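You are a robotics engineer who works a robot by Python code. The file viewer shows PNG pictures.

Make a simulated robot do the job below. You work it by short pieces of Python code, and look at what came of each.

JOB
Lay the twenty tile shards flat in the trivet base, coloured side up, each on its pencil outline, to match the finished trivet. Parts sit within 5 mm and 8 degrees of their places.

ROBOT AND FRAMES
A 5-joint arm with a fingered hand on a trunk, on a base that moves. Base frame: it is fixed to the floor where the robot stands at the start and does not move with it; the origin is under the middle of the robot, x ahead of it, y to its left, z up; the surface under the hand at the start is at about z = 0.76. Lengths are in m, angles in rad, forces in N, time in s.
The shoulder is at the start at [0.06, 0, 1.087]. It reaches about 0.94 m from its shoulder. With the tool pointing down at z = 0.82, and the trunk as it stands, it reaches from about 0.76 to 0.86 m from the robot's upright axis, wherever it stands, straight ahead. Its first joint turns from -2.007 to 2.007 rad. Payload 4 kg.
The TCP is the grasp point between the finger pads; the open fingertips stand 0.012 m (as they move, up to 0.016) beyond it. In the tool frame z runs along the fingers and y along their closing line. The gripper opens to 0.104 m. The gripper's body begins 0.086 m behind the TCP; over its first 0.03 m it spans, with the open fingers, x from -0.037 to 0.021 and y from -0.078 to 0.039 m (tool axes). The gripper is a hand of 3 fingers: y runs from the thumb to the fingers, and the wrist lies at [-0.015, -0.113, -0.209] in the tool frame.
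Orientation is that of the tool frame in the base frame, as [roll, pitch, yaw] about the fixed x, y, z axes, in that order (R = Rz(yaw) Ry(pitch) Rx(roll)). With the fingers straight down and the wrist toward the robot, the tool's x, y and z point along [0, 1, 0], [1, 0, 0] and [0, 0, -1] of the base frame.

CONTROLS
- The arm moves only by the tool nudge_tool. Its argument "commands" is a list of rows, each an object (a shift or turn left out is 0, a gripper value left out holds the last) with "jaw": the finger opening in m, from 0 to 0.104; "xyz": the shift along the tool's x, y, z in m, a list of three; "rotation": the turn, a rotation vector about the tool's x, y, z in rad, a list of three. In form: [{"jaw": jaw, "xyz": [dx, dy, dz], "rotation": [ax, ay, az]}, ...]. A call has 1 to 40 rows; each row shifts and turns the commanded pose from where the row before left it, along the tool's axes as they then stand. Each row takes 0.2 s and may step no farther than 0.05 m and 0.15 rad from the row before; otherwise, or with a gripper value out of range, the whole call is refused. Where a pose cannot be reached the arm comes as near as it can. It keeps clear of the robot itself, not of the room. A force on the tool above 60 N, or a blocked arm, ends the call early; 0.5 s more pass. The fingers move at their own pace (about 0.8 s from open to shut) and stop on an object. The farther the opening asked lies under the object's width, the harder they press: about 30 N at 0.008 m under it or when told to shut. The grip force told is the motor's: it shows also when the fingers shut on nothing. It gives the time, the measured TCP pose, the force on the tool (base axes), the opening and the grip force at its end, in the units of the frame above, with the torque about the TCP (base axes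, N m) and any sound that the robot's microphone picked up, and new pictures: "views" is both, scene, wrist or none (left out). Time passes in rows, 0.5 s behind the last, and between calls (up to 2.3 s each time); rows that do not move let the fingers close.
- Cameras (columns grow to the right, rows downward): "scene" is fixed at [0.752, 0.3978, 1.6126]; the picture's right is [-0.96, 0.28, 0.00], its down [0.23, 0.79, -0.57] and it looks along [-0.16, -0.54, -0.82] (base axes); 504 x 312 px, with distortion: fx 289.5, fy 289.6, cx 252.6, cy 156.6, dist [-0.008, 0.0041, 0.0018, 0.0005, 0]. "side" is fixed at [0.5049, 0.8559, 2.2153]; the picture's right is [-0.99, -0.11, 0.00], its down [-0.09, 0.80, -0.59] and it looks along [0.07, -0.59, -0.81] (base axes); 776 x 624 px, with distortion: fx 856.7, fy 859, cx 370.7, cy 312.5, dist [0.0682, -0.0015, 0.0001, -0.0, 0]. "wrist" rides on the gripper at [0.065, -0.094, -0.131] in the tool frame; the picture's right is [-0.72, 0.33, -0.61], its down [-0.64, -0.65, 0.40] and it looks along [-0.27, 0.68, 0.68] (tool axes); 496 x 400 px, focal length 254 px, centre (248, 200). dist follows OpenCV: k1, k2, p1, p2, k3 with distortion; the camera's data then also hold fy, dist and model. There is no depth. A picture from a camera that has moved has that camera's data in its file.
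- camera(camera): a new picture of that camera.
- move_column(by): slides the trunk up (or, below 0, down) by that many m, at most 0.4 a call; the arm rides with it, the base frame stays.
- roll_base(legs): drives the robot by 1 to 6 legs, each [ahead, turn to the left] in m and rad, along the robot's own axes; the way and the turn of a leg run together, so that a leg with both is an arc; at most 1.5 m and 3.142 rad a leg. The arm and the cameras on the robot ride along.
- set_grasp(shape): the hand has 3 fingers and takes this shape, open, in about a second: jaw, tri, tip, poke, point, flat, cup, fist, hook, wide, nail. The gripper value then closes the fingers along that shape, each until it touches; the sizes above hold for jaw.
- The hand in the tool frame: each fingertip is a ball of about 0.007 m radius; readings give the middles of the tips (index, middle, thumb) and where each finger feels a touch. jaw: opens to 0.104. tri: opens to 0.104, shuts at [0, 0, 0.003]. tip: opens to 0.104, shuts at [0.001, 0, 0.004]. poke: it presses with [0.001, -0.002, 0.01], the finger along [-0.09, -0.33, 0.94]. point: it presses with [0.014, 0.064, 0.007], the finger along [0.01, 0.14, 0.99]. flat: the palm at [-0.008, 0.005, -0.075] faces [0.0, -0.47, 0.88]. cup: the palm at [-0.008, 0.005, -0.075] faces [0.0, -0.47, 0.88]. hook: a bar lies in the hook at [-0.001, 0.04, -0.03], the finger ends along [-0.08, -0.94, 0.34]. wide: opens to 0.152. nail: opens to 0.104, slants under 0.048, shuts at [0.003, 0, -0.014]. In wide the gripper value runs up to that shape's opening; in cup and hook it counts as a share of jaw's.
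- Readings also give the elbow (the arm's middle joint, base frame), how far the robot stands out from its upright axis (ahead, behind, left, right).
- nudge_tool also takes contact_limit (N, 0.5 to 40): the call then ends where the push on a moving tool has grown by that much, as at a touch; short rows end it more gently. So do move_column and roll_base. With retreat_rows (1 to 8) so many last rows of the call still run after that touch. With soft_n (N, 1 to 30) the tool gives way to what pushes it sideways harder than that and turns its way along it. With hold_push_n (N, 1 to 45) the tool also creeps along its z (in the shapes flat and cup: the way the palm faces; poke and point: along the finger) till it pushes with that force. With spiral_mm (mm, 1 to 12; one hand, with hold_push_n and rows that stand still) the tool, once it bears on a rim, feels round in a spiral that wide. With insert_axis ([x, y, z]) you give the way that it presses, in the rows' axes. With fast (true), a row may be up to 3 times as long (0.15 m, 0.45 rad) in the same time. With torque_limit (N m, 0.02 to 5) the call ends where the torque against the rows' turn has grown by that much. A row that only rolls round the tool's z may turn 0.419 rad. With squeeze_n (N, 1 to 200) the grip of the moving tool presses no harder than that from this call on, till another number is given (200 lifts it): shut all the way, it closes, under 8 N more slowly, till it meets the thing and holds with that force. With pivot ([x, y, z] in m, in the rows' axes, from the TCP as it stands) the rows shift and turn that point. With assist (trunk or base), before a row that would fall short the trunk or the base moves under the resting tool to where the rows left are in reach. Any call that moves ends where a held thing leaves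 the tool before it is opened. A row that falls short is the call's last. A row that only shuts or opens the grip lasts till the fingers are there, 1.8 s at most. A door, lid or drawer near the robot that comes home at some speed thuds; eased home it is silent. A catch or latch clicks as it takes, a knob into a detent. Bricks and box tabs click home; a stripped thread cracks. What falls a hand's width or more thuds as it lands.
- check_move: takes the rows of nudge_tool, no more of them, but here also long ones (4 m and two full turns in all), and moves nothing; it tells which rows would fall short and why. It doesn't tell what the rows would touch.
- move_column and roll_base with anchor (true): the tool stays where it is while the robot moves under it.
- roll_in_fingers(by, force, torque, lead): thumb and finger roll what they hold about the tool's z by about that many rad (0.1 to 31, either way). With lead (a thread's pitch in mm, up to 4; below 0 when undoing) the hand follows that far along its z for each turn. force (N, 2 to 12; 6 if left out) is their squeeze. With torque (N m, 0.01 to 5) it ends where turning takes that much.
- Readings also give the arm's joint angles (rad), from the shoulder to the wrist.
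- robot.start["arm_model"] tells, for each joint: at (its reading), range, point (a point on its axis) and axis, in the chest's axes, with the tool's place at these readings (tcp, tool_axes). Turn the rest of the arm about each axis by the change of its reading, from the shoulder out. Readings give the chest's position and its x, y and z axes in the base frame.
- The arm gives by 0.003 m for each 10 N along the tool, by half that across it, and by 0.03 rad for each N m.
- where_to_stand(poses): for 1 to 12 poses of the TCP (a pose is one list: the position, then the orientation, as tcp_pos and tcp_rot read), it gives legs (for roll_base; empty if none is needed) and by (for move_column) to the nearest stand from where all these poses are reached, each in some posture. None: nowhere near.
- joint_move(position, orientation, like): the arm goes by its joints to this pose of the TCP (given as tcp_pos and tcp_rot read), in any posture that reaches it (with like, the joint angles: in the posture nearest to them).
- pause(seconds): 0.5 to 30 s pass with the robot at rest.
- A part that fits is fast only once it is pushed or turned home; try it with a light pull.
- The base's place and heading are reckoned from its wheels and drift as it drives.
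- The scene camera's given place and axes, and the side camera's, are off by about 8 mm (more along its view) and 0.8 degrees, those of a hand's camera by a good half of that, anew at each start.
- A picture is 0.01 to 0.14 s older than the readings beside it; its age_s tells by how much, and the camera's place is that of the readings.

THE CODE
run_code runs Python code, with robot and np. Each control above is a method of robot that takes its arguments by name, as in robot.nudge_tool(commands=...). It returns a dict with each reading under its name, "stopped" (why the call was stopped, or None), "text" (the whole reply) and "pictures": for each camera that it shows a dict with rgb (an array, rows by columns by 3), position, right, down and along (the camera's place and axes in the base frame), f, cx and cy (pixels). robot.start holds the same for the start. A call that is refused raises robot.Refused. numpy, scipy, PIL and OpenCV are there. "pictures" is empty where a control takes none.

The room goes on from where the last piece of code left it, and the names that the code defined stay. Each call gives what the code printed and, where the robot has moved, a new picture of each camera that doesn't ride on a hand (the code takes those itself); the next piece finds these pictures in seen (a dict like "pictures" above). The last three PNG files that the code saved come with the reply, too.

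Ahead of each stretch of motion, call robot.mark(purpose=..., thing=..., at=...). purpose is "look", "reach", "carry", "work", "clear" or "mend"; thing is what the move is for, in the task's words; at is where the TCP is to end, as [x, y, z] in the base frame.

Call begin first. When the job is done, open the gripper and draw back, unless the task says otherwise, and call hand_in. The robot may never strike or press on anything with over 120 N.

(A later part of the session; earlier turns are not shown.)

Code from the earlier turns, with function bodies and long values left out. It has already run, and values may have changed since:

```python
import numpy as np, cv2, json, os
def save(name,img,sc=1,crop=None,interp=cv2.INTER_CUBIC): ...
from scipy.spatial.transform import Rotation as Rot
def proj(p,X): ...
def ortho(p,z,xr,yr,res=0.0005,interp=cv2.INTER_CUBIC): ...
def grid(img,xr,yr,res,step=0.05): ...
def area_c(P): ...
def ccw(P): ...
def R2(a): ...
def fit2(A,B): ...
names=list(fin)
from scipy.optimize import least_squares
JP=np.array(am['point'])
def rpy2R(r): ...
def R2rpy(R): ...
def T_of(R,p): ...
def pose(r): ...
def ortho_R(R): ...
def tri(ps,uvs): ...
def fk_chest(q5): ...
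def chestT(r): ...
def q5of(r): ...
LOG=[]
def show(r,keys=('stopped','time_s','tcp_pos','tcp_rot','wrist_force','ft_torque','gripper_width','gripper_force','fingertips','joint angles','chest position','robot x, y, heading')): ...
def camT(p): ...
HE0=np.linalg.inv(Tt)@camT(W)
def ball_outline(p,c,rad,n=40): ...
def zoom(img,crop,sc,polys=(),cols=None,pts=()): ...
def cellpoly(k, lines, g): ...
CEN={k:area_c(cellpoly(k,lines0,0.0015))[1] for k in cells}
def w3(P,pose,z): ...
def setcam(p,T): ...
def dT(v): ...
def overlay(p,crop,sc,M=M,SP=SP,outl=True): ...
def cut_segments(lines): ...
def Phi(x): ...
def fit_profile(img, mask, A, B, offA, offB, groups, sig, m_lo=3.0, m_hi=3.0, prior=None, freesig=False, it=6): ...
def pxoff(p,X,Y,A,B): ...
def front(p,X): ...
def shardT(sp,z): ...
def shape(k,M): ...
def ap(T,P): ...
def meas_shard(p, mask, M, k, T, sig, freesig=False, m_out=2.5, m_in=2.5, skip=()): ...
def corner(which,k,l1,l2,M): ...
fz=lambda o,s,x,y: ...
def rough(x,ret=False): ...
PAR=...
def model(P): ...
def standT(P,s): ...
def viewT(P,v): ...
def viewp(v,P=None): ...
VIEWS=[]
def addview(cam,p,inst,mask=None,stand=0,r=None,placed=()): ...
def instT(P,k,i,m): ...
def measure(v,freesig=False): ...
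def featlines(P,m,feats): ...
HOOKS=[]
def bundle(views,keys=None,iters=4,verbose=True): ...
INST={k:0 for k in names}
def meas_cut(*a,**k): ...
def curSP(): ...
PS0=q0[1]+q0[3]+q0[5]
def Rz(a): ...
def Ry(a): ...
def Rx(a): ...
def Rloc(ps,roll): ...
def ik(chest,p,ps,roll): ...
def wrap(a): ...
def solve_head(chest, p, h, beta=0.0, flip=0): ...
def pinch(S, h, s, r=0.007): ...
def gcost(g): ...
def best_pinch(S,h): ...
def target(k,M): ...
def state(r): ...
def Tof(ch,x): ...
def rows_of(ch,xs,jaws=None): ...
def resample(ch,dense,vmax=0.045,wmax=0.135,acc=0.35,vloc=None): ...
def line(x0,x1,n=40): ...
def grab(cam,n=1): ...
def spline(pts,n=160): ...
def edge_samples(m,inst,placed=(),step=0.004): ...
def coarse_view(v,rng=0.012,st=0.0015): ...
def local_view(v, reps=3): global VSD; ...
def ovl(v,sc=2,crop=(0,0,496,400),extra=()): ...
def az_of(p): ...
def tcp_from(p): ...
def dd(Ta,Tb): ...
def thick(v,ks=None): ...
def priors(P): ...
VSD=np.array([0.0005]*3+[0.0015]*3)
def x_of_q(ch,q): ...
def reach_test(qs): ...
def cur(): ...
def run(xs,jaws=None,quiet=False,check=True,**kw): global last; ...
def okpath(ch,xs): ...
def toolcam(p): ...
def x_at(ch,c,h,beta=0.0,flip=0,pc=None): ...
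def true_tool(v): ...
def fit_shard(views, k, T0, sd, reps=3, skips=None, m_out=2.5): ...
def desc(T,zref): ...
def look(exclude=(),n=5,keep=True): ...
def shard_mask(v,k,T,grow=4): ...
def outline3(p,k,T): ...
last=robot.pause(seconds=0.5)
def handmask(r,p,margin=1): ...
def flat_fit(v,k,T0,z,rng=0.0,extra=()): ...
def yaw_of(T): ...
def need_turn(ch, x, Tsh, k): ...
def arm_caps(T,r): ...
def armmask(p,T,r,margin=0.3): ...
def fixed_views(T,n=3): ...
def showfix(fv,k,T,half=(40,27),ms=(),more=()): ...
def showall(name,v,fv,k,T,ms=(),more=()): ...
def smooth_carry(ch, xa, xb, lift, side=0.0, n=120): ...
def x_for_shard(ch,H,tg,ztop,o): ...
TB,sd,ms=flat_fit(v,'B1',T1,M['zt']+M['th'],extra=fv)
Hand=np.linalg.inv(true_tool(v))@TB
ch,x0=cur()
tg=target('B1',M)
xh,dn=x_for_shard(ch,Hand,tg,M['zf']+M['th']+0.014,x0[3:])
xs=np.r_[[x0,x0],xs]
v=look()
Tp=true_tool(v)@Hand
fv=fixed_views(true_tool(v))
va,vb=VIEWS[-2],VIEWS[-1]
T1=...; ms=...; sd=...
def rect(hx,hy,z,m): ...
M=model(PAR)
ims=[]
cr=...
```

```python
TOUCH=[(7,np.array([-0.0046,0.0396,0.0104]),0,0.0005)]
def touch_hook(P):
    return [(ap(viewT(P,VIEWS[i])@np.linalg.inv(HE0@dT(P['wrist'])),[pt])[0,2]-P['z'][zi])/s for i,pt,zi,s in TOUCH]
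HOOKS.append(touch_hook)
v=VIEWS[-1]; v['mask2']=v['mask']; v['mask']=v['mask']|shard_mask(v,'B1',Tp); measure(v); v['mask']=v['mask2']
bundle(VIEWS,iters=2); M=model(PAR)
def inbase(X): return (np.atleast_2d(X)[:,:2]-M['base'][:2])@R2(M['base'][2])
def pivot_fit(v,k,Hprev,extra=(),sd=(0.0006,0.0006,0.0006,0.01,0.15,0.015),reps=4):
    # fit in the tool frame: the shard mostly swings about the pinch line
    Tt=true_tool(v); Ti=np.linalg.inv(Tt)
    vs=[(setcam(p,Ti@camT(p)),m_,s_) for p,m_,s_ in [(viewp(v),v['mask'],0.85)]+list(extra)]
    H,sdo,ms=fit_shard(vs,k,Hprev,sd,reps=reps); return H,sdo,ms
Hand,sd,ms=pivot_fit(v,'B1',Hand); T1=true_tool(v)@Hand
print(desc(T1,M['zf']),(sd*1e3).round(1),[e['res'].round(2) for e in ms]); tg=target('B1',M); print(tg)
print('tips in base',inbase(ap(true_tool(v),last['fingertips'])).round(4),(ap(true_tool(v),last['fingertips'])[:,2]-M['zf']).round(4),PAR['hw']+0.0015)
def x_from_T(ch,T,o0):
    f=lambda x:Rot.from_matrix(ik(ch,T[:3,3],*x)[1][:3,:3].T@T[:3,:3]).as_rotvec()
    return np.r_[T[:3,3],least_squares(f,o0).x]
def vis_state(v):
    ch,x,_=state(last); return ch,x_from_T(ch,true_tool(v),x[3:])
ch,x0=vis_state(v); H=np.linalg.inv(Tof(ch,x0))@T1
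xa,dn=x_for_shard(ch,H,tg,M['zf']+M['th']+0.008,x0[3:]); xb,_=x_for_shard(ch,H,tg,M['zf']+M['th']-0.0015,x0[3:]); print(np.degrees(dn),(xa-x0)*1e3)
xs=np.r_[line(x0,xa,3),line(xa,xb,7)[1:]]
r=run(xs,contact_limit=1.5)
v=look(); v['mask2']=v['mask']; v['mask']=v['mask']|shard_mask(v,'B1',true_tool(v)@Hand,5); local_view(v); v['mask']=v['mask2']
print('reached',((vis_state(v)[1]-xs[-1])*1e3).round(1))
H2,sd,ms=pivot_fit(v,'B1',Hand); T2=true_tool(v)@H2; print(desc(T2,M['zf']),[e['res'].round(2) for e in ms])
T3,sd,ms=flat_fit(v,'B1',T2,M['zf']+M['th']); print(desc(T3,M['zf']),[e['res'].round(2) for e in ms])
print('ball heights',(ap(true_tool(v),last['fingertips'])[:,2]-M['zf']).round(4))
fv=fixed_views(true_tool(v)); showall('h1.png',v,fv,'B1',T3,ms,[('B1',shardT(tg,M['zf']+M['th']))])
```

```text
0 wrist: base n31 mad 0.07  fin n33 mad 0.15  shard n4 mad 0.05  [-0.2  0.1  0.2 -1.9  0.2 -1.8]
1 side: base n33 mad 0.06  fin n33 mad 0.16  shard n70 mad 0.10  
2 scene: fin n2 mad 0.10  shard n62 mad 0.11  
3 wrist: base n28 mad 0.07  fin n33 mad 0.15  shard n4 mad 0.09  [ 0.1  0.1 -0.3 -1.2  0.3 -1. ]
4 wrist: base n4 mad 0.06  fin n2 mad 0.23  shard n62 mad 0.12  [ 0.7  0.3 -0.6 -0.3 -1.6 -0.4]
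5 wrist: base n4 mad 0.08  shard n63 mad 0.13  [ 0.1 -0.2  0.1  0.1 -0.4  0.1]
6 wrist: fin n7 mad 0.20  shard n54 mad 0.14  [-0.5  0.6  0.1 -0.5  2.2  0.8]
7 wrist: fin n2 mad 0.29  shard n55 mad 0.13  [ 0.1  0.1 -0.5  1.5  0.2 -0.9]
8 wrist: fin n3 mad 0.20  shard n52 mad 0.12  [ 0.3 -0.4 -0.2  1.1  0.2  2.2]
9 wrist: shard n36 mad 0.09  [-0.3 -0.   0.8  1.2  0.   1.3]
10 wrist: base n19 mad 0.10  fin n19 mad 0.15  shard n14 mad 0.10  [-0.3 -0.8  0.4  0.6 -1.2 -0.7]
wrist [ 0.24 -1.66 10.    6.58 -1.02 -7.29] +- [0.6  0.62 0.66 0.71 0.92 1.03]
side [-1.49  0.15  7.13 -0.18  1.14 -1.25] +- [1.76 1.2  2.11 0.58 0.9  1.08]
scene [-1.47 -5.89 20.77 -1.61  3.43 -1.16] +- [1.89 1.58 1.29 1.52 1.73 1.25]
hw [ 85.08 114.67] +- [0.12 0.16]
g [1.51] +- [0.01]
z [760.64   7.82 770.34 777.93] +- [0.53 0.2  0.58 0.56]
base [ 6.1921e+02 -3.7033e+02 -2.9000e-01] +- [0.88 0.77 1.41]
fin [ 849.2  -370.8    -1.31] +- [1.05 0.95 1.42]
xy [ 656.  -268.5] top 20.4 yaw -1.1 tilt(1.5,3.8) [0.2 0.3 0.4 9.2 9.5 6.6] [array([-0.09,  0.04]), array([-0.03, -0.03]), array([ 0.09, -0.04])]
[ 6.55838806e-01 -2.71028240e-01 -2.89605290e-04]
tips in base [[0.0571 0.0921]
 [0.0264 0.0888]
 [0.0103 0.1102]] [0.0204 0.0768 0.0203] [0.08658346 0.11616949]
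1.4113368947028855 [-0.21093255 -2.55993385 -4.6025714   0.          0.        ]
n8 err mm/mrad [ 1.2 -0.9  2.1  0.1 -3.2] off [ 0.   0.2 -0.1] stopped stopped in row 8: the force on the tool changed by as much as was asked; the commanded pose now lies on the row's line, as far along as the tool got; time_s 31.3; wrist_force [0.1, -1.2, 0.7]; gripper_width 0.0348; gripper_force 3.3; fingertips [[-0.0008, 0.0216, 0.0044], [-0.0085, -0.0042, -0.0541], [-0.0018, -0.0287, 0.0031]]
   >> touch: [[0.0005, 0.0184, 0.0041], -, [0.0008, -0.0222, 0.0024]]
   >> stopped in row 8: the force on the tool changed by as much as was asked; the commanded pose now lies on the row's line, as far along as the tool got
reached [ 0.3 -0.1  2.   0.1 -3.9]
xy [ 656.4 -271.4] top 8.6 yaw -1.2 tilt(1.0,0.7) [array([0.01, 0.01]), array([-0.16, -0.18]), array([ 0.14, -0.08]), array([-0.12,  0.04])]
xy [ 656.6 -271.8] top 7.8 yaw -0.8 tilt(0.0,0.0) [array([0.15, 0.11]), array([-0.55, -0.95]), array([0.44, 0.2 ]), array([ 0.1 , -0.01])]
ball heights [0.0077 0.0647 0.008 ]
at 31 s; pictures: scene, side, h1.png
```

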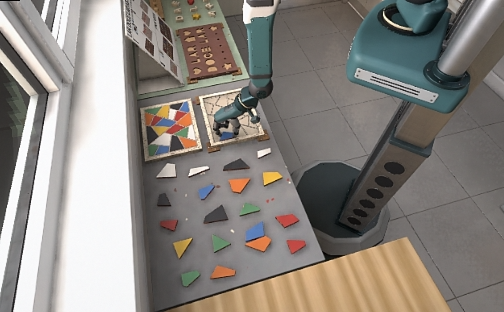

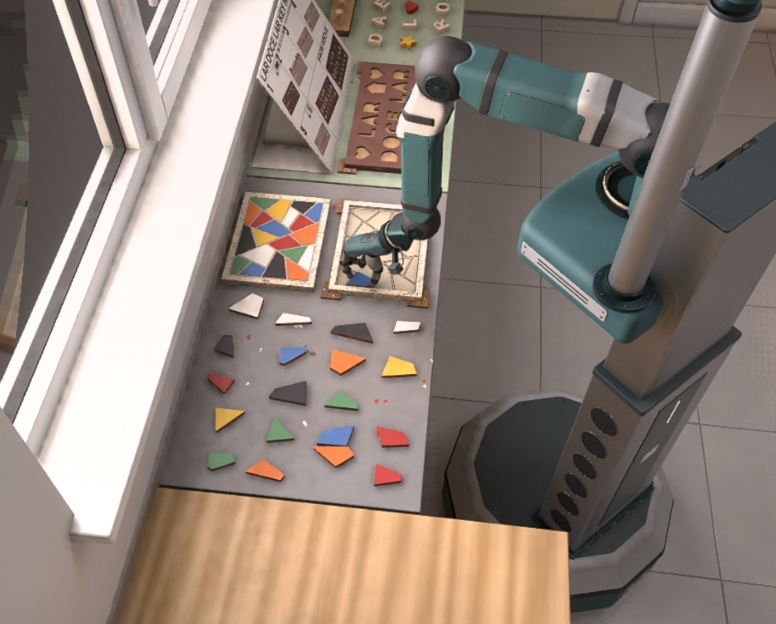

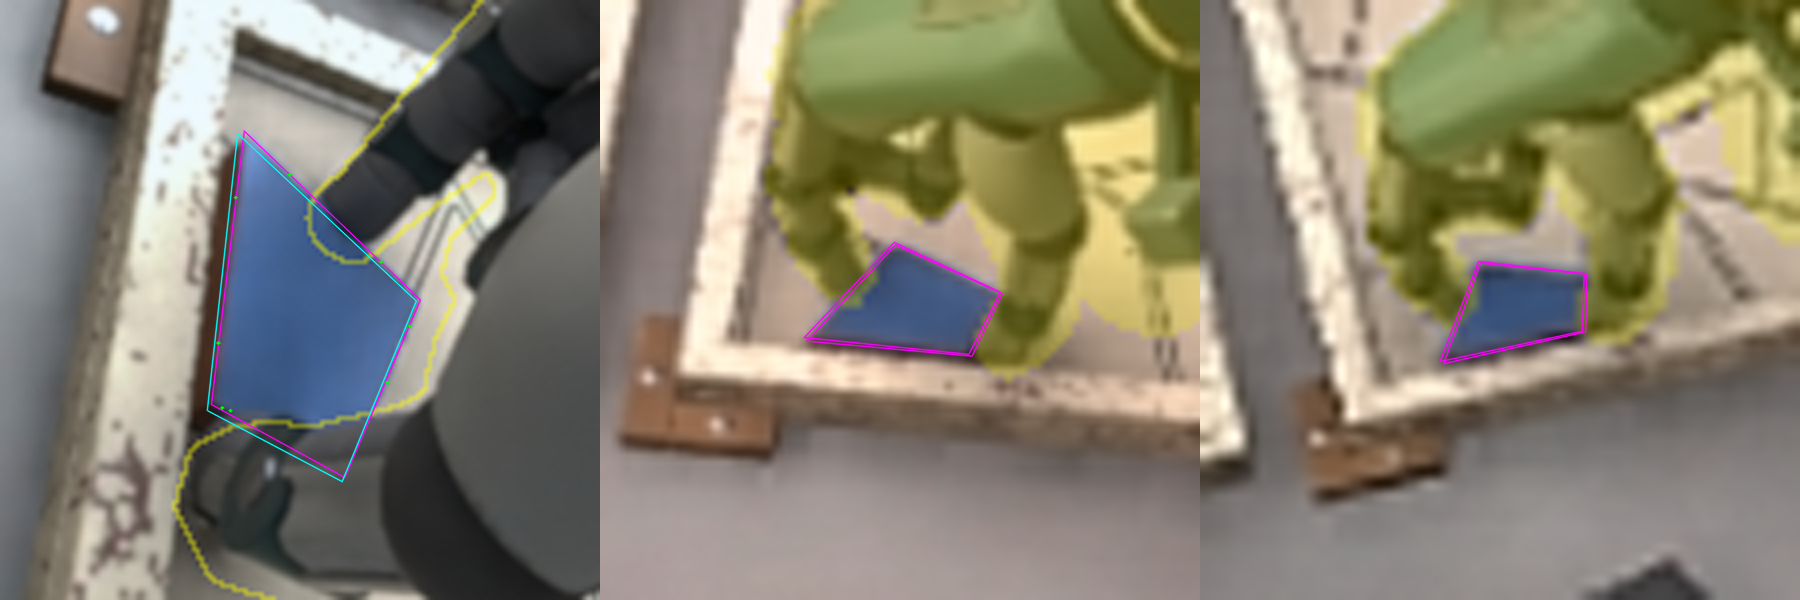

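```python
def ftips(r):
    ft=np.array(r['fingertips']); w=r['gripper_width']; d=w+np.interp(w,[0.065,0.098],[0.0141,0.019])+(0.002 if r['gripper_force']>1 else 0)
    mid=np.interp(w,[0.03,0.045,0.06,0.1],[-0.003,-0.0017,-0.0007,-0.0005]); mid=0.5*mid+0.25*(ft[0,1]+ft[2,1]) 
    return np.array([[0,mid+d/2,np.interp(w,[0.06,0.1],[0.0042,0.003])],ft[1],[0,mid-d/2,np.interp(w,[0.06,0.1],[0.0029,0.002])]])
def look(exclude=(),n=4):
    p=grab('wrist',n); inst={k:i for k,i in INST.items() if k not in exclude}; r=dict(last); r['fingertips']=ftips(last)
    return addview('wrist',p,inst,handmask(r,p),0,last,placed=[k for k,i in INST.items() if i>=100])
def occl_mask(v):
    return v['mask']
ch,x0=vis_state(v)
robot.mark(purpose='clear',thing='small blue shard',at=[float(x0[0]),float(x0[1]),float(x0[2]+0.035)])
xs=np.array([x0,x0,x0]+[x0+[0,0,z,0,0] for z in (0.004,0.014,0.028,0.035)])
r=run(xs,[None,0.041]+[None]*5)
PAR['s:B1:100']=np.r_[T3[:2,3],yaw_of(T3)]; INST['B1']=100
v=look(); local_view(v); bundle([v],keys=['s:B1:100'],iters=1,verbose=False); measure(v); bundle([v],keys=['s:B1:100','v:%d'%v['id']],iters=2,verbose=False)
print('placed error',((PAR['s:B1:100']-target('B1',M))*[1e3,1e3,57.3]).round(2),[(e['f'],e['res'].round(2)) for e in v['ms'] if e['f'][:2]==('shard','B1')])
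T4=instT(PAR,'B1',100,M); fv=fixed_views(true_tool(v)); showall('h1.png',v,fv,'B1',T4,(),[('B1',shardT(tg,M['zf']+M['th']))])
```

```text
n6 err mm/mrad [-1.  -0.5  0.1 -2.8 -0.8] off [-0.2 -1.2  0.8] stopped None; time_s 33.3; wrist_force [1.0, 0.2, 0.0]; gripper_width 0.0396; gripper_force 0.1; fingertips [[-0.0002, 0.0291, 0.0039], [-0.0087, -0.0038, -0.0484], [-0.0002, -0.0277, 0.0025]]
placed error [ 0.82 -0.33 -0.95] [(('shard', 'B1', 0, 100), array([0.03, 0.06])), (('shard', 'B1', 1, 100), array([0.04, 0.04])), (('shard', 'B1', 2, 100), array([0.82, 0.82])), (('shard', 'B1', 3, 100), array([0.22, 0.01]))]
at 33 s; pictures: scene, side, h1.png
```

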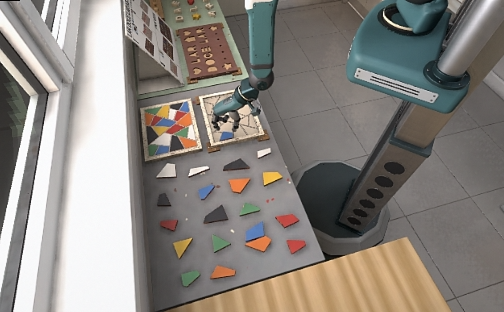

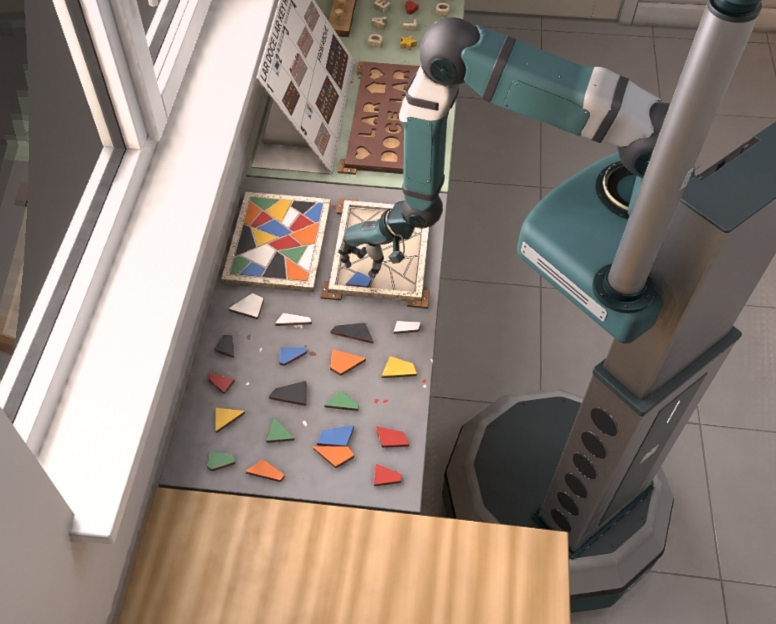

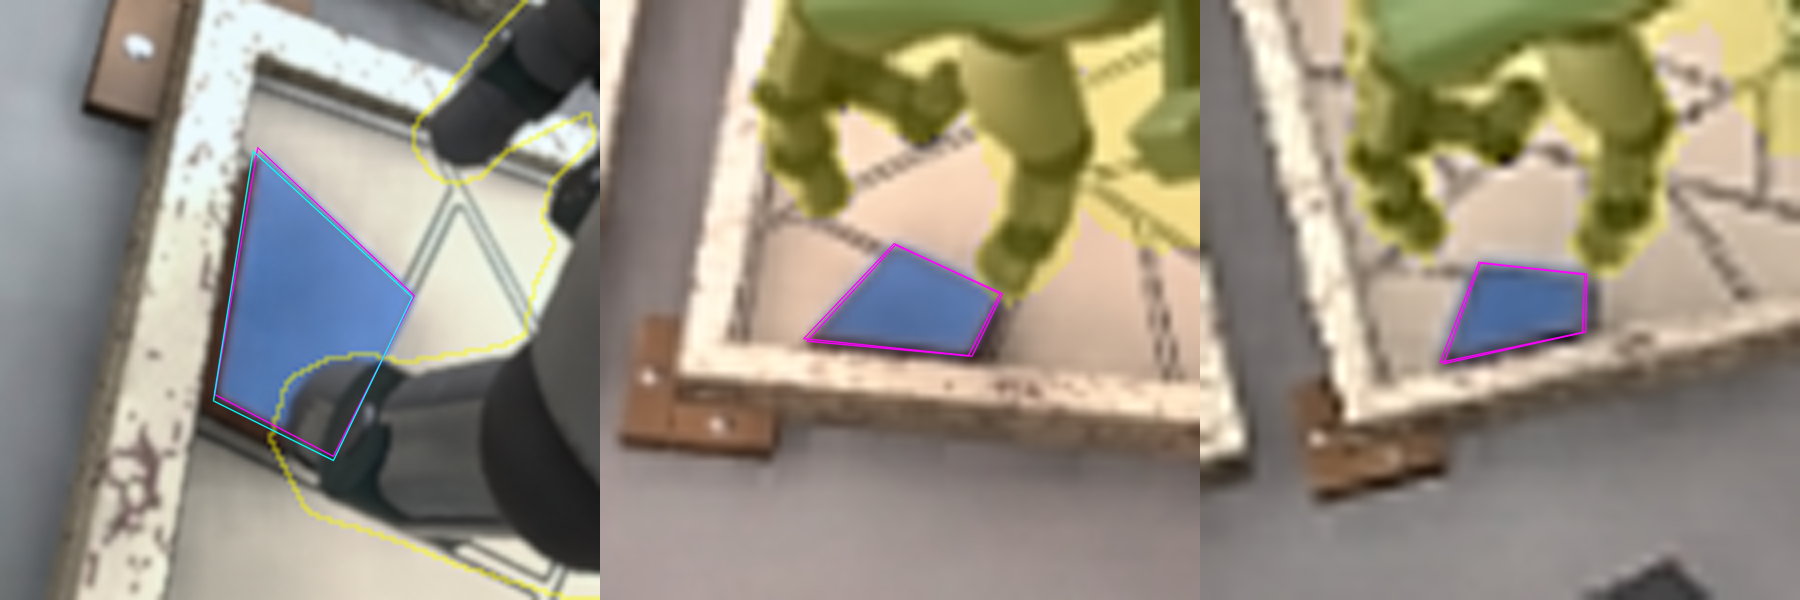

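```python
ch,x0=cur(); sh=ap(ch,[JP[1]])[0]
PH=np.radians(np.arange(0,360,2.0))
def gcost(g,carry=True):
    c=np.degrees(np.abs(g['ob']).max())+max(0,0.0055-g['corner'])*7000+max(0,g['w']-0.06)*700
    return c+(abs(g['off'])*1500+max(0,abs(g['off'])-0.003)*2000 if carry else max(0,abs(g['off'])-0.005)*500)
GT={}
for k in names:
    S=shape(k,M); half=[[pinch(S,h,s,0.006) for s in np.arange(-0.016,0.0161,0.001)] for h in PH[:90]]
    GT[k]={c:[min(gs,key=lambda g:gcost(g,c)) for gs in half] for c in (True,False)}
def gget(k,i,carry):
    g=dict(GT[k][carry][i%90]); g['h']=PH[i%180]; return g
PSMIN,PSMAX=-47,44
def tiltcost(psi,final):
    if final: return max(0,psi-12)*0.6+max(0,-psi-28)*0.4+(99 if psi>32 or psi<-44 else 0)
    return max(0,abs(psi)-38)*0.5+(99 if psi>PSMAX or psi<PSMIN else 0)
def plan(k,sp=None,nmax=3,extra=None):
    sp=PAR['s:%s:%d'%(k,INST[k])] if sp is None else sp; tg=target(k,M)
    azp=np.degrees(az_of(sp)); rest=np.degrees(wrap(tg[2]-sp[2]-az_of(tg)+az_of(sp))); th0=np.degrees(sp[2])
    gc={c:np.array([gcost(GT[k][c][i%90],c) for i in range(180)]) for c in (True,False)}
    gc={c:v+np.maximum(0,v-25)*1.0 for c,v in gc.items()}
    ph=np.degrees(PH); tc=np.vectorize(tiltcost); w=lambda a:(a+180)%360-180
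    def stroke(a,b,final):
        p0=w(ph+th0+a-azp); p1=p0+(b-a); c=gc[final]*(1 if final else 0.5)+tc(p0,False)+tc(p1,final)
        if extra is not None and final: c=c+extra
        i=int(c.argmin()); return c[i],dict(i=i,a=a,b=b,p0=p0[i],p1=p1[i],final=final)
    out=[]
    c,s=stroke(0,rest,True); out.append((c,[s]))
    grid_=np.arange(-180,181,4.0)
    first={m:stroke(0,m,False) for m in grid_ if abs(m)<=92}; lastS={m:stroke(m,rest,True) for m in grid_ if abs(rest-m)<=90}
    o2=[(first[m][0]+lastS[m][0]+0.05*(abs(m)+abs(rest-m)-abs(rest)),[first[m][1],lastS[m][1]]) for m in first if m in lastS]
    if o2: c,s=min(o2,key=lambda t:t[0]); out.append((c+15,s))
    if nmax>2 and min(o[0] for o in out)>60:
        o3=[]
        for m in list(first)[::2]:
            for m2 in list(lastS)[::2]:
                if abs(m2-m)<=90:
                    c,s=stroke(m,m2,False); o3.append((first[m][0]+c+lastS[m2][0]+0.05*(abs(m)+abs(m2-m)+abs(rest-m2)-abs(rest)),[first[m][1],s,lastS[m2][1]]))
        c,s=min(o3,key=lambda t:t[0]); out.append((c+30,s))
    return sorted(out,key=lambda t:t[0])
def pstr(k,pl):
    s='%5.0f '%pl[0]
    for st in pl[1]:
        g=gget(k,st['i'],st['final']); s+='[psi %3.0f>%3.0f ob %2.0f w %2.0f off %.1f cor %.1f] '%(st['p0'],st['p1'],np.degrees(np.abs(g['ob']).max()),g['w']*1e3,g['off']*1e3,g['corner']*1e3)
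    return s
PL={}
for k in names:
    if INST[k]>=100: continue
    PL[k]=plan(k)
    for pl in PL[k]:
        if pl[0]<110: print(k,pstr(k,pl))
```

```text
G1    43 [psi -10>-46 ob 14 w 49 off -3.2 cor 5.7] [psi  40> -3 ob 15 w 28 off 0.5 cor 16.4] 
G1    67 [psi  36>-43 ob 29 w 37 off 4.4 cor 4.9] 
W1    20 [psi -23>-18 ob 20 w 50 off -0.0 cor 17.1] 
W1    45 [psi -23>-23 ob 20 w 53 off -4.0 cor 12.8] [psi -23>-18 ob 20 w 50 off -0.0 cor 17.1] 
K1    58 [psi  42>-15 ob 36 w 44 off -3.1 cor 5.7] 
K1    64 [psi  42>-14 ob 36 w 44 off -3.1 cor 5.7] [psi  32> 31 ob 12 w 33 off 0.2 cor 21.6] 
B2    67 [psi -25>-45 ob 26 w 57 off 5.0 cor 10.0] [psi  43>-37 ob 16 w 37 off -4.9 cor 16.6] [psi  37>-25 ob  4 w 53 off 3.2 cor 5.9] 
B2    85 [psi  43>-45 ob 41 w 43 off -4.4 cor 17.9] [psi  43>-31 ob  8 w 54 off 5.3 cor 4.4] 
R1    46 [psi -37> 43 ob 16 w 49 off -0.8 cor 5.6] [psi -47> -8 ob 16 w 26 off 0.4 cor 20.3] 
O1    14 [psi  38> 14 ob 12 w 26 off 0.2 cor 18.9] 
O1    35 [psi  38> 14 ob 12 w 27 off 4.2 cor 14.8] [psi  14> 14 ob 12 w 26 off 0.2 cor 18.9] 
G2    65 [psi  42>-38 ob 26 w 32 off 4.9 cor 14.0] [psi  14>-31 ob 28 w 36 off 0.3 cor 6.0] 
G2    89 [psi  42>-34 ob 26 w 32 off 4.9 cor 14.0] [psi -28>-36 ob 18 w 32 off 4.9 cor 11.4] [psi  10>-31 ob 28 w 36 off 0.3 cor 6.0] 
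Y2    50 [psi -16> 44 ob 23 w 59 off 1.8 cor 10.2] [psi -46>  9 ob 16 w 38 off -0.3 cor 19.8] 
W2    41 [psi   6>-46 ob 22 w 51 off 2.8 cor 5.7] [psi  44> 13 ob  7 w 23 off -0.5 cor 19.1] 
K2    51 [psi -14> 42 ob 24 w 35 off 4.8 cor 10.4] [psi -46> 16 ob 12 w 43 off -1.9 cor 6.1] 
R2    22 [psi  43> -9 ob 19 w 30 off -0.4 cor 18.8] 
R2    39 [psi -37>-41 ob  8 w 49 off -4.0 cor 6.1] [psi  41> -7 ob 17 w 30 off -0.3 cor 19.6] 
B3    52 [psi  11> 43 ob 21 w 52 off -4.3 cor 5.5] [psi -43> 21 ob 16 w 29 off 0.3 cor 17.7] 
O2    45 [psi -37> 39 ob 26 w 55 off -4.5 cor 9.8] [psi -45>-32 ob 10 w 49 off -0.2 cor 7.3] 
R3    30 [psi  -9>-37 ob  4 w 48 off -4.3 cor 6.1] [psi  27>-40 ob  8 w 33 off -0.2 cor 16.2] 
G3   101 [psi  -4> 32 ob 28 w 40 off 4.7 cor 8.9] [psi -32> 32 ob 37 w 46 off -4.5 cor 13.7] [psi -30>-22 ob 28 w 35 off 0.3 cor 15.1] 
G3   104 [psi -46> 42 ob 62 w 42 off 3.2 cor 7.2] [psi -42>-22 ob 28 w 35 off 0.3 cor 15.1] 
W3    51 [psi  -2> 42 ob 31 w 63 off -4.4 cor 5.5] [psi -46> 13 ob  8 w 22 off 0.2 cor 21.2] 
O3    24 [psi   3> 12 ob 19 w 47 off -3.0 cor 5.6] 
O3    44 [psi  13> 13 ob  8 w 45 off 9.3 cor 5.6] [psi   3> 12 ob 19 w 47 off -3.0 cor 5.6] 
K3    56 [psi  28>-38 ob 38 w 55 off -0.3 cor 5.9] 
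K3    57 [psi  28>-36 ob 38 w 55 off -0.3 cor 5.9] [psi  16> 14 ob 15 w 39 off -0.5 cor 28.2]
at 33 s; pictures: none, as the robot has not moved
```

```python
def pinch(S,h,s,r=0.006):
    d=np.array([np.cos(h),np.sin(h)]); n=np.array([-d[1],d[0]]); E=np.roll(S,-1,0)-S; Ln=np.linalg.norm(E,axis=1); U=E/Ln[:,None]; N=np.c_[U[:,1],-U[:,0]]
    out=[]
    for sg in (1,-1):
        den=N@d*sg; tt=np.where(den>1e-3,((N*S).sum(1)+r-s*(N@n))/np.maximum(den,1e-3),-9); C=s*n+sg*tt[:,None]*d-r*N; a=((C-S)*U).sum(1); tt=np.where((a>=0)&(a<=Ln),tt,-9)
        lat=S@n-s; tv=np.where(np.abs(lat)<r,sg*(S@d)+np.sqrt(np.maximum(r*r-lat*lat,0)),-9)
        if max(tt.max(),tv.max())<-1: return None
        if tt.max()>=tv.max(): i=tt.argmax(); out.append((sg*tt[i],C[i],N[i],False,min(a[i],Ln[i]-a[i])))
        else: i=tv.argmax(); b=s*n+sg*tv[i]*d; out.append((sg*tv[i],S[i],(b-S[i])/r,True,0.0))
    l=out[0][1]-out[1][1]; w=np.linalg.norm(l)
    if w<1e-4: return None
    l/=w; cr=lambda a,b:a[0]*b[1]-a[1]*b[0]
    ob=[np.arctan2(cr(l*sg,o[2]),sg*l@o[2]) for sg,o in zip((1,-1),out)]
    return dict(mid=s*n+d*(out[0][0]+out[1][0])/2,w=out[0][0]-out[1][0]-2*r,ob=np.array(ob),vert=(out[0][3],out[1][3]),corner=min(out[0][4],out[1][4]),off=cr(l,out[0][1]),s=s,h=h)
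SS=np.arange(-0.018,0.0181,0.0005)
def gcost(g,carry=True):
    c=g['rob']+max(0,g['w']-0.06)*700+(8 if carry else 4)*g['nv']
    return c+(abs(g['off'])*1500+max(0,abs(g['off'])-0.003)*2000 if carry else max(0,abs(g['off'])-0.005)*500)
def pinches(S,h):
    gs=[pinch(S,h,s) for s in SS]; ob=np.array([90 if g is None else np.degrees(np.abs(g['ob']).max()) for g in gs]); out=[]
    for i in range(3,len(SS)-3):
        if any(g is None for g in gs[i-3:i+4]): continue
        g=gs[i]; g['rob']=ob[i-3:i+4].max(); g['nv']=np.mean([sum(q['vert']) for q in gs[i-3:i+4]]); out.append(g)
    return out
for k in names:
    S=shape(k,M); half=[pinches(S,h) for h in PH[:90]]
    GT[k]={c:[min(gs,key=lambda g:gcost(g,c)) for gs in half] for c in (True,False)}
def pdist(P,q):
    # signed distance of point q from convex polygon P
    E=np.roll(P,-1,0)-P; t=np.clip(((q-P)*E).sum(1)/(E*E).sum(1),0,1); d=np.linalg.norm(P+t[:,None]*E-q,axis=1).min()
    return -d if (E[:,0]*(q-P)[:,1]-E[:,1]*(q-P)[:,0]>0).all() else d
def blockers(k,g):
    d=np.array([np.cos(g['h']),np.sin(g['h'])]); out=[]
    for sg in (1,-1):
        q=CEN[k]+g['mid']+sg*d*(g['w']/2+0.008); b=[j for j in names if j!=k and pdist(cellpoly(j,M['lines'],M['g']),q)<0.0085]
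        if (np.abs(q)>PAR['hw']+0.0015-0.008).any(): b.append('rim')
        out.append(b)
    return out
def pstr(k,pl):
    s='%5.0f '%pl[0]
    for st in pl[1]:
        g=gget(k,st['i'],st['final']); s+='[psi %3.0f>%3.0f ob %2.0f/%2.0f w %2.0f off %.1f%s] '%(st['p0'],st['p1'],np.degrees(np.abs(g['ob']).max()),g['rob'],g['w']*1e3,g['off']*1e3,' V'*sum(g['vert']))
    return s+str(blockers(k,g))
for k in names:
    if INST[k]>=100: continue
    PL[k]=plan(k)
    for j,pl in enumerate(PL[k]):
        if j==0 or pl[0]<PL[k][0][0]+15: print(k,pstr(k,pl))
```

```text
G1    40 [psi  40>-39 ob 24/24 w 38 off 3.0] [['K1', 'rim'], ['B1']]
G1    41 [psi   6>-34 ob  7/17 w 51 off -2.1 V] [psi  36> -3 ob 15/15 w 28 off -0.0] [['rim'], ['B1']]
W1    20 [psi -23>-18 ob 20/20 w 50 off -0.0] [['K1'], ['K3']]
K1    49 [psi  42>-15 ob 36/36 w 47 off -0.1] [['rim'], ['W1']]
K1    59 [psi  14>-38 ob  9/16 w 76 off 8.4 V] [psi  36> 31 ob 12/12 w 33 off 0.2] [['rim'], ['Y1']]
Y1    75 [psi -46> 42 ob 19/21 w 45 off -6.3 V] [psi -38> 29 ob 17/18 w 52 off 0.9 V] [['K1'], ['B2', 'R3']]
Y1    84 [psi -46> 38 ob 19/21 w 45 off -6.3 V] [psi -38> 18 ob 12/17 w 51 off 3.6 V] [psi -36>-21 ob 13/17 w 58 off 0.3 V] [['K1', 'R1', 'O1'], ['W1', 'R3']]
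B2    61 [psi -25>-45 ob 26/26 w 57 off 5.0] [psi  43>-37 ob 16/16 w 37 off -4.9] [psi  35>-27 ob  3/ 3 w 53 off 0.3] [['R1'], ['R3']]
B2    66 [psi  43>-45 ob 41/41 w 43 off -4.9] [psi  43>-31 ob  8/ 8 w 54 off 2.8] [['R1', 'Y2'], ['R3']]
R1    46 [psi -37> 43 ob 16/16 w 50 off -4.3] [psi -47> -8 ob 16/16 w 25 off -0.1] [['O1'], ['B2']]
O1    14 [psi  38> 14 ob 12/12 w 26 off 0.2] [['rim'], ['R1']]
G2    59 [psi  18>-38 ob 13/16 w 49 off 15.1 V] [psi  36>-33 ob 27/27 w 37 off -0.2] [['rim'], ['R1', 'Y2']]
Y2    41 [psi -34> 38 ob  4/16 w 65 off -0.7 V] [psi -36>  7 ob 14/14 w 37 off 0.2] [['G2'], ['W2']]
W2    41 [psi   6>-46 ob 22/22 w 51 off 4.8] [psi  44> 13 ob  7/ 7 w 23 off 0.0] [['Y2'], ['R2']]
K2    39 [psi -38> 30 ob 13/17 w 47 off 10.7 V] [psi -36> 14 ob 10/10 w 44 off 0.1] [['Y2', 'rim'], ['B3']]
R2    22 [psi  43> -9 ob 19/19 w 30 off 0.1] [['W2'], ['O2']]
B3    47 [psi  -5> 35 ob  2/17 w 55 off -7.1 V] [psi -35> 21 ob 16/16 w 29 off -0.2] [['K2'], ['rim']]
O2    42 [psi -47> 37 ob 15/17 w 61 off -7.9 V] [psi -39>-34 ob  8/ 8 w 48 off -0.2] [['R2'], ['W3', 'rim']]
R3    30 [psi  -9>-37 ob  4/ 4 w 48 off -4.8] [psi  27>-40 ob  8/ 8 w 33 off -0.2] [['B2'], ['G3']]
G3    54 [psi -34> 34 ob  3/17 w 52 off 4.3 V] [psi -26> 14 ob 10/18 w 53 off 0.2 V] [['W1', 'R3', 'K3'], ['W3']]
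W3    38 [psi -14> 38 ob 13/18 w 66 off -5.8 V] [psi -38> 13 ob  8/ 8 w 22 off 0.2] [['G3'], ['rim']]
O3    19 [psi   5> 14 ob 16/16 w 47 off 0.6] [['K3'], ['rim']]
K3    49 [psi   2>-38 ob 13/16 w 75 off 2.8 V] [psi  40> 14 ob 15/15 w 39 off 0.0] [['B1', 'W1'], ['O3']]
K3    56 [psi  38>-28 ob 31/32 w 59 off -0.0 V] [['W1'], ['O3', 'rim']]
at 33 s; pictures: none, as the robot has not moved
```

```python
PC=np.array([0,-0.002,0.0035])
def x_pinch(ch,c,h,w,o0=None):
    # pinch centre at c, the line through the two tip balls level and at heading h
    u=np.array([0,w+0.012,0.0011]); u/=np.linalg.norm(u); c=np.array(c,float)
    def f(x):
        T=ik(ch,x[:3],x[3],x[4])[1]; y=T[:3,:3]@u
        return np.r_[(T[:3,3]+T[:3,:3]@PC-c)*10,wrap(np.arctan2(y[1],y[0])-h),y[2]]
    psi=wrap(h-az_of(c)); g0=[PS0-0.5*psi*psi,-1.2*psi] if o0 is None else o0
    o=least_squares(f,np.r_[c,g0],xtol=1e-10); assert np.abs(o.fun).max()<1e-3,('no pose',np.degrees(psi),o.fun)
    return o.x
def tilt_of(ch,x): return np.arcsin(Tof(ch,x)[2,0])
def ballh(t): return max(0.0073,0.0062*np.cos(t)+0.005*abs(np.sin(t))+0.0003)
def x_grasp(ch,c2,h,w,z0,up=0.0,o0=None):
    x=x_pinch(ch,np.r_[c2,z0+0.0078],h,w,o0); x[2]+=ballh(tilt_of(ch,x))-0.0078+up; return x
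def polysep(A,B):
    best=-9
    for P,Q in ((A,B),(B,A)):
        E=np.roll(P,-1,0)-P; N=np.c_[E[:,1],-E[:,0]]/np.linalg.norm(E,axis=1)[:,None]
        best=max(best,((Q@N.T).min(0)-(P*N).sum(1)).max())
    return best
def obstacles(k):
    ob=[w3(shape(j,M),PAR['s:%s:%d'%(j,i)],0)[:,:2] for j,i in INST.items() if j!=k and i<100]
    ob.append(rect(0.114,0.144,0,M)[:,:2]); ob.append(w3(np.array([[.102,.132],[-.102,.132],[-.102,-.132],[.102,-.132]]),M['fin'],0)[:,:2])
    ob.append(np.array([[1.1,0.5],[0.957,0.5],[0.957,-0.6],[1.1,-0.6]])); ob.append(np.array([[1,0.5],[0.2,0.5],[0.2,0.245],[1,0.245]]))
    return ob
def ease(n):
    u=np.linspace(0,1,n+1); return u*u*(3-2*u)*0.6+u*0.4
def sweep_clear(k,sp,g,turn,shift,ob,n=10,t0=0.0):
    S=shape(k,M)@R2(sp[2]).T; mid=R2(sp[2])@g['mid']; c=sp[:2]+mid; best=9
    for t in np.linspace(t0,1,n):
        cc=c+shift*min(1,t*1.5); P=(S-mid)@R2(turn*t).T+cc; h=g['h']+sp[2]+turn*t; d=np.array([np.cos(h),np.sin(h)])
        for O in ob:
            if np.abs(O.mean(0)-cc).max()>0.16 and np.ptp(O,axis=0).max()<0.12: continue
            best=min(best,polysep(P,O),*[pdist(O,cc+s*d*(g['w']/2+0.007))-0.009 for s in (1,-1)])
        best=min(best,cc[0]-0.515,P[:,0].min()-0.487)
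    return best
def choose_shift(k,sp,g,turn,need=0.005):
    ob=obstacles(k); best=(-9,None)
    for rad in (0,0.005,0.01,0.015,0.02,0.03,0.04):
        c=max(((sweep_clear(k,sp,g,turn,rad*np.array([np.cos(a),np.sin(a)]),ob,t0=0.1),a) for a in (np.arange(12)*np.pi/6 if rad else [0])))
        s=rad*np.array([np.cos(c[1]),np.sin(c[1])])
        if c[0]>best[0]+0.0005: best=(c[0],s)
        if c[0]>=need: break
    return best[1],best[0]
def open_clear(k,sp,g,jaw):
    c=sp[:2]+R2(sp[2])@g['mid']; h=g['h']+sp[2]; d=np.array([np.cos(h),np.sin(h)])
    return min(pdist(O,c+s*d*(jaw/2+0.0075))-0.008 for O in obstacles(k) for s in (1,-1))
def travel_path(ch,x0,x1,zmin,vmax=0.045,acc=0.3,first=None):
    for side in (0,0.03,0.06,0.1):
        lift=max(0.004,(zmin-max(x0[2],x1[2]))*1.25)
        xs=resample(ch,smooth_carry(ch,x0,x1,lift,side),vmax=vmax,acc=acc)
        if okpath(ch,xs): return xs
    raise RuntimeError('no path')
WORD={'G':'green','B':'blue','W':'white','K':'black','Y':'yellow','R':'red','O':'orange'}
def mk(purpose,k,x): robot.mark(purpose=purpose,thing=WORD[k[0]]+' tile shard',at=[round(float(a),4) for a in x[:3]])
def spof(k): return PAR['s:%s:%d'%(k,INST[k])]
def grasp_pose(ch,k,g,up=0.0):
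    sp=spof(k); return x_grasp(ch,sp[:2]+R2(sp[2])@g['mid'],g['h']+sp[2],g['w'],M['zt'],up)
def newview(exclude=(),held=None):
    v=look(exclude); v['hmask']=v['mask']
    if held is not None: v['mask']=v['mask']|shard_mask(v,held[0],tcp_from(v['p'])@held[1],8)
    local_view(v); v['full']=v['mask']; v['mask']=v['hmask']; bundle([v],keys=['v:%d'%v['id']],iters=1,verbose=False) if False else None
    return v
def local_view(v,reps=3):
    global VSD,SDV
    old=VSD; VSD=np.array([0.002]*3+[0.004]*3)
    try:
        for i in range(reps): measure(v); SDV=bundle([v],keys=['v:%d'%v['id']],iters=1,verbose=False)
    finally: VSD=old
    a=np.array([e['res'] for e in v['ms']]); v['q']='n%d mad %.2f corr %s sd %.2f'%(len(a),1.48*np.median(np.abs(a)),(PAR['v:%d'%v['id']]*1e3).round(1),SDV['v:%d'%v['id']][:3].max()*1e3)
J={}
def approach(k,pl=None,zmin=None):
    global v
    pl=plan(k)[0] if pl is None else pl; st=pl[1][0]; g=gget(k,st['i'],st['final']); print(k,pstr(k,pl))
    jaw=g['w']+0.005; sp=spof(k); print('finger room %.1f'%(open_clear(k,sp,g,jaw)*1e3),'sweep',choose_shift(k,sp,g,np.radians(st['b']-st['a'])))
    ch,x0=cur(); xg=grasp_pose(ch,k,g); x1=xg+[0,0,0.013,0,0]
    xs=travel_path(ch,x0,x1,M['zt']+0.055 if zmin is None else zmin)
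    mk('reach',k,xg); run(xs,[None,None]+[jaw]*(len(xs)-2))
    J.update(k=k,pl=pl,st=st,g=g,jaw=jaw); v=newview(); print(v['q'])
for k in ('R2','Y2','R3','W2','O3','K1','O2','G2','B2'):
    pl=plan(k)[0]; st=pl[1][0]; g=gget(k,st['i'],st['final']); print(k,'room %.1f'%(open_clear(k,spof(k),g,g['w']+0.005)*1e3),choose_shift(k,spof(k),g,np.radians(st['b']-st['a'])))
approach('R2')
save('ov1.png',ovl(v,2))
```

```text
R2 room 28.0 (array([0., 0.]), np.float64(0.029340119138353438))
Y2 room 24.6 (array([0., 0.]), np.float64(0.02616149627120816))
R3 room 31.0 (array([0., 0.]), np.float64(0.030170986679124434))
W2 room 37.4 (array([0., 0.]), np.float64(0.018100313924730577))
O3 room 4.3 (array([-0.03464102,  0.02      ]), np.float64(0.00507967689613438))
K1 room 23.2 (array([0., 0.]), np.float64(0.01595744583344065))
O2 room 27.8 (array([0., 0.]), np.float64(0.00630077167800195))
G2 room 18.9 (array([0., 0.]), np.float64(0.01081554806939665))
B2 room 10.0 (array([-5.5109106e-18, -3.0000000e-02]), np.float64(0.005380406874935857))
R2    22 [psi  43> -9 ob 19/19 w 30 off 0.1] [['W2'], ['O2']]
finger room 28.0 sweep (array([0., 0.]), np.float64(0.029340119138353438))
n18 err mm/mrad [ 5.   0.3  1.4 -4.6 -4.3] off [ 2.8 -1.6  1. ] stopped None; time_s 37.4; wrist_force [-0.6, -0.2, 0.6]; gripper_width 0.0359; gripper_force 0.1; fingertips [[0.0, 0.0242, 0.0041], [-0.0087, -0.0038, -0.0484], [-0.0001, -0.0263, 0.0032]]
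n18 mad 0.31 corr [-1.3 -0.3  0.2 -2.1  5.5 -0.7] sd 0.13
at 37 s; pictures: scene, side, ov1.png
```

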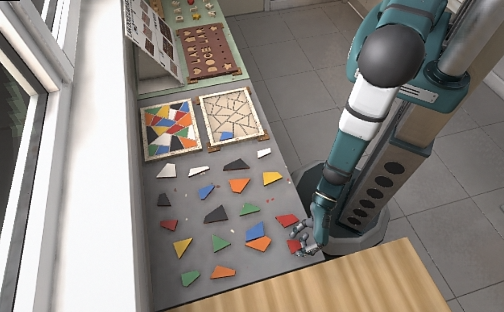

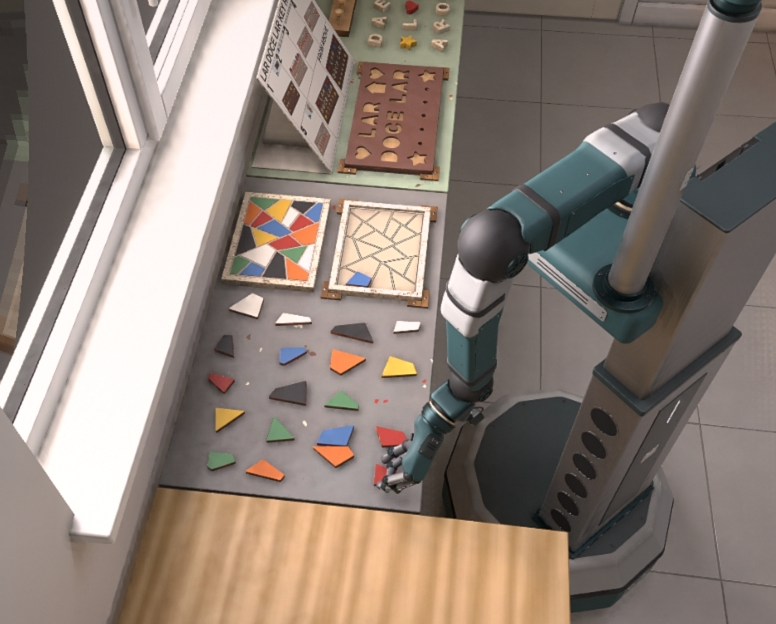

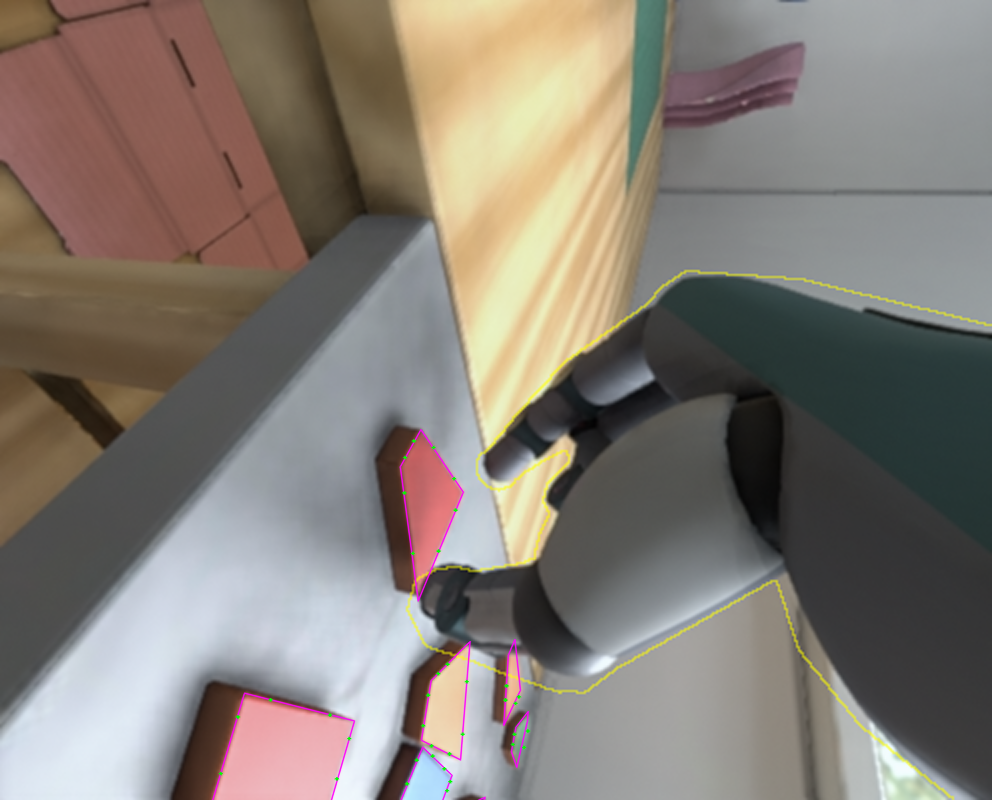

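```python
def useviews(): return [u for u in VIEWS if u['ms']]
def rebundle(verbose=False,last_n=None):
    global M
    vs=useviews()
    if last_n: vs=vs[:8]+vs[8:][-last_n:]
    bundle(vs,iters=2,verbose=verbose); M=model(PAR)
rebundle(True)
measure(v); bundle([v],keys=['v:%d'%v['id']],iters=1,verbose=False); print([(e['f'][1:3],e['res'].round(1)) for e in v['ms']])
ch,xv=vis_state(v); xg=grasp_pose(ch,'R2',J['g'])
print('vision - plan',((xv-LOG[-1][0][-1])*1e3).round(1),'camera reading - plan',((cur()[1]-LOG[-1][0][-1])*1e3).round(1),'to go',((xg-xv)*1e3).round(1))
print(robot.check_move(commands=[{'xyz':[0,0,0]}])['text'],ap(Tof(ch,LOG[-1][0][-1]),last['fingertips']).round(4),ap(true_tool(v),last['fingertips']).round(4))
show(last)
save('ov1.png',ovl(v,5,(140,190,340,400)))
```

```text
0 wrist: base n31 mad 0.06  fin n33 mad 0.17  shard n4 mad 0.06  [-0.2  0.1  0.2 -1.8  0.  -1.7]
1 side: base n33 mad 0.07  fin n33 mad 0.15  shard n70 mad 0.09  
2 scene: fin n2 mad 0.08  shard n62 mad 0.10  
3 wrist: base n28 mad 0.07  fin n33 mad 0.16  shard n4 mad 0.07  [ 0.4  0.5 -0.5 -1.1  0.1 -1. ]
4 wrist: base n4 mad 0.10  fin n2 mad 0.23  shard n62 mad 0.12  [ 0.8  0.5 -0.6  0.2 -1.8 -0. ]
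5 wrist: base n4 mad 0.04  shard n63 mad 0.12  [ 0.2  0.1  0.1  0.6 -0.5  0.5]
6 wrist: fin n7 mad 0.19  shard n54 mad 0.13  [-0.5  0.6  0.1  0.   2.1  0.9]
7 wrist: fin n2 mad 0.31  shard n55 mad 0.15  [ 0.1  0.2 -0.5  2.1  0.1 -0.7]
8 wrist: fin n3 mad 0.17  shard n52 mad 0.14  [ 0.3 -0.4 -0.2  1.6  0.1  2.3]
9 wrist: shard n36 mad 0.10  [-0.1  0.1  0.9  1.5 -0.4  1.6]
10 wrist: base n19 mad 0.07  fin n19 mad 0.13  shard n14 mad 0.09  [-0.1 -0.3  0.4  1.3 -1.4 -0.6]
11 wrist: base n17 mad 0.07  fin n19 mad 0.15  shard n13 mad 0.10  [-0.6 -1.  -0.3 -0.3 -0.5  0.5]
12 wrist: base n20 mad 0.08  fin n19 mad 0.17  shard n21 mad 0.11  [ 0.3 -0.8 -0.1 -1.  -0.7 -0.7]
13 wrist: shard n18 mad 0.23  [-0.5 -0.1  0.2 -2.3  2.9 -1.3]
wrist [ 0.25 -2.04  9.5   5.52 -0.13 -6.81] +- [0.4  0.32 0.49 0.62 0.67 0.77]
side [-1.95  0.37  7.5   0.14  1.62 -0.29] +- [1.32 1.08 1.85 0.56 0.74 0.79]
scene [-1.25 -5.85 20.79 -1.13  3.53  0.04] +- [1.65 1.54 1.12 1.51 1.67 0.98]
hw [ 85.   114.68] +- [0.11 0.14]
g [1.52] +- [0.01]
z [760.99   7.99 770.88 778.49] +- [0.5  0.18 0.53 0.52]
base [ 618.79 -370.34   -1.6 ] +- [0.57 0.47 1.06]
fin [ 848.65 -371.03   -2.44] +- [0.75 0.58 1.08]
[(('G1', 0), array([0.1, 0. ])), (('G1', 2), array([1.5, 1.4])), (('B2', 1), array([0.4, 0.3])), (('B2', 2), array([-0.2,  0.3])), (('B2', 3), array([0.2, 0.2])), (('O1', 1), array([-0.1, -0. ])), (('O1', 2), array([0.6, 0.7])), (('R2', 0), array([0.3, 0.1])), (('R2', 1), array([-0.3, -0.5])), (('R2', 2), array([-0.1, -0.1])), (('R2', 3), array([0.1, 0.3])), (('R3', 0), array([-0.2, -0.1])), (('R3', 2), array([-0.3, -0. ])), (('R3', 3), array([-0.2, -0.1])), (('O3', 0), array([-0., -0.])), (('O3', 1), array([0.2, 0.2])), (('O3', 2), array([ 0.1, -0. ])), (('O3', 3), array([0.1, 0. ]))]
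vision - plan [ 5.9 -0.7  1.  -7.9 -9.1] camera reading - plan [ 5.5 -0.7  1.1 -4.6 -8. ] to go [ -5.9   0.8 -13.7  10.7  13.3]
every row is in reach
fingertips at the last pose, as now bent (base frame): [[0.56, 0.192, 0.785], [0.53, 0.165, 0.828], [0.557, 0.142, 0.784]] [[0.5556 0.1919 0.782 ]
 [0.5252 0.1646 0.8261]
 [0.5525 0.1415 0.7817]] [[0.5616 0.1912 0.783 ]
 [0.5306 0.164  0.8268]
 [0.5582 0.1408 0.7828]]
stopped None; time_s 37.4; tcp_pos [0.5566, 0.1681, 0.7859]; tcp_rot [3.116, 0.746, 3.066]; wrist_force [-0.6, -0.2, 0.6]; ft_torque [-0.01, 0.0, 0.0]; gripper_width 0.0359; gripper_force 0.1; fingertips [[0.0, 0.0242, 0.0041], [-0.0087, -0.0038, -0.0484], [-0.0001, -0.0263, 0.0032]]; joint angles [-1.574, 1.442, 0.0, 1.815, 0.0, -1.075, -0.977]; chest position [0.1403, -0.1391, 1.2974]; robot x, y, heading [0.1379, -0.1389, -0.783]
at 37 s; pictures: scene, side, ov1.png
```

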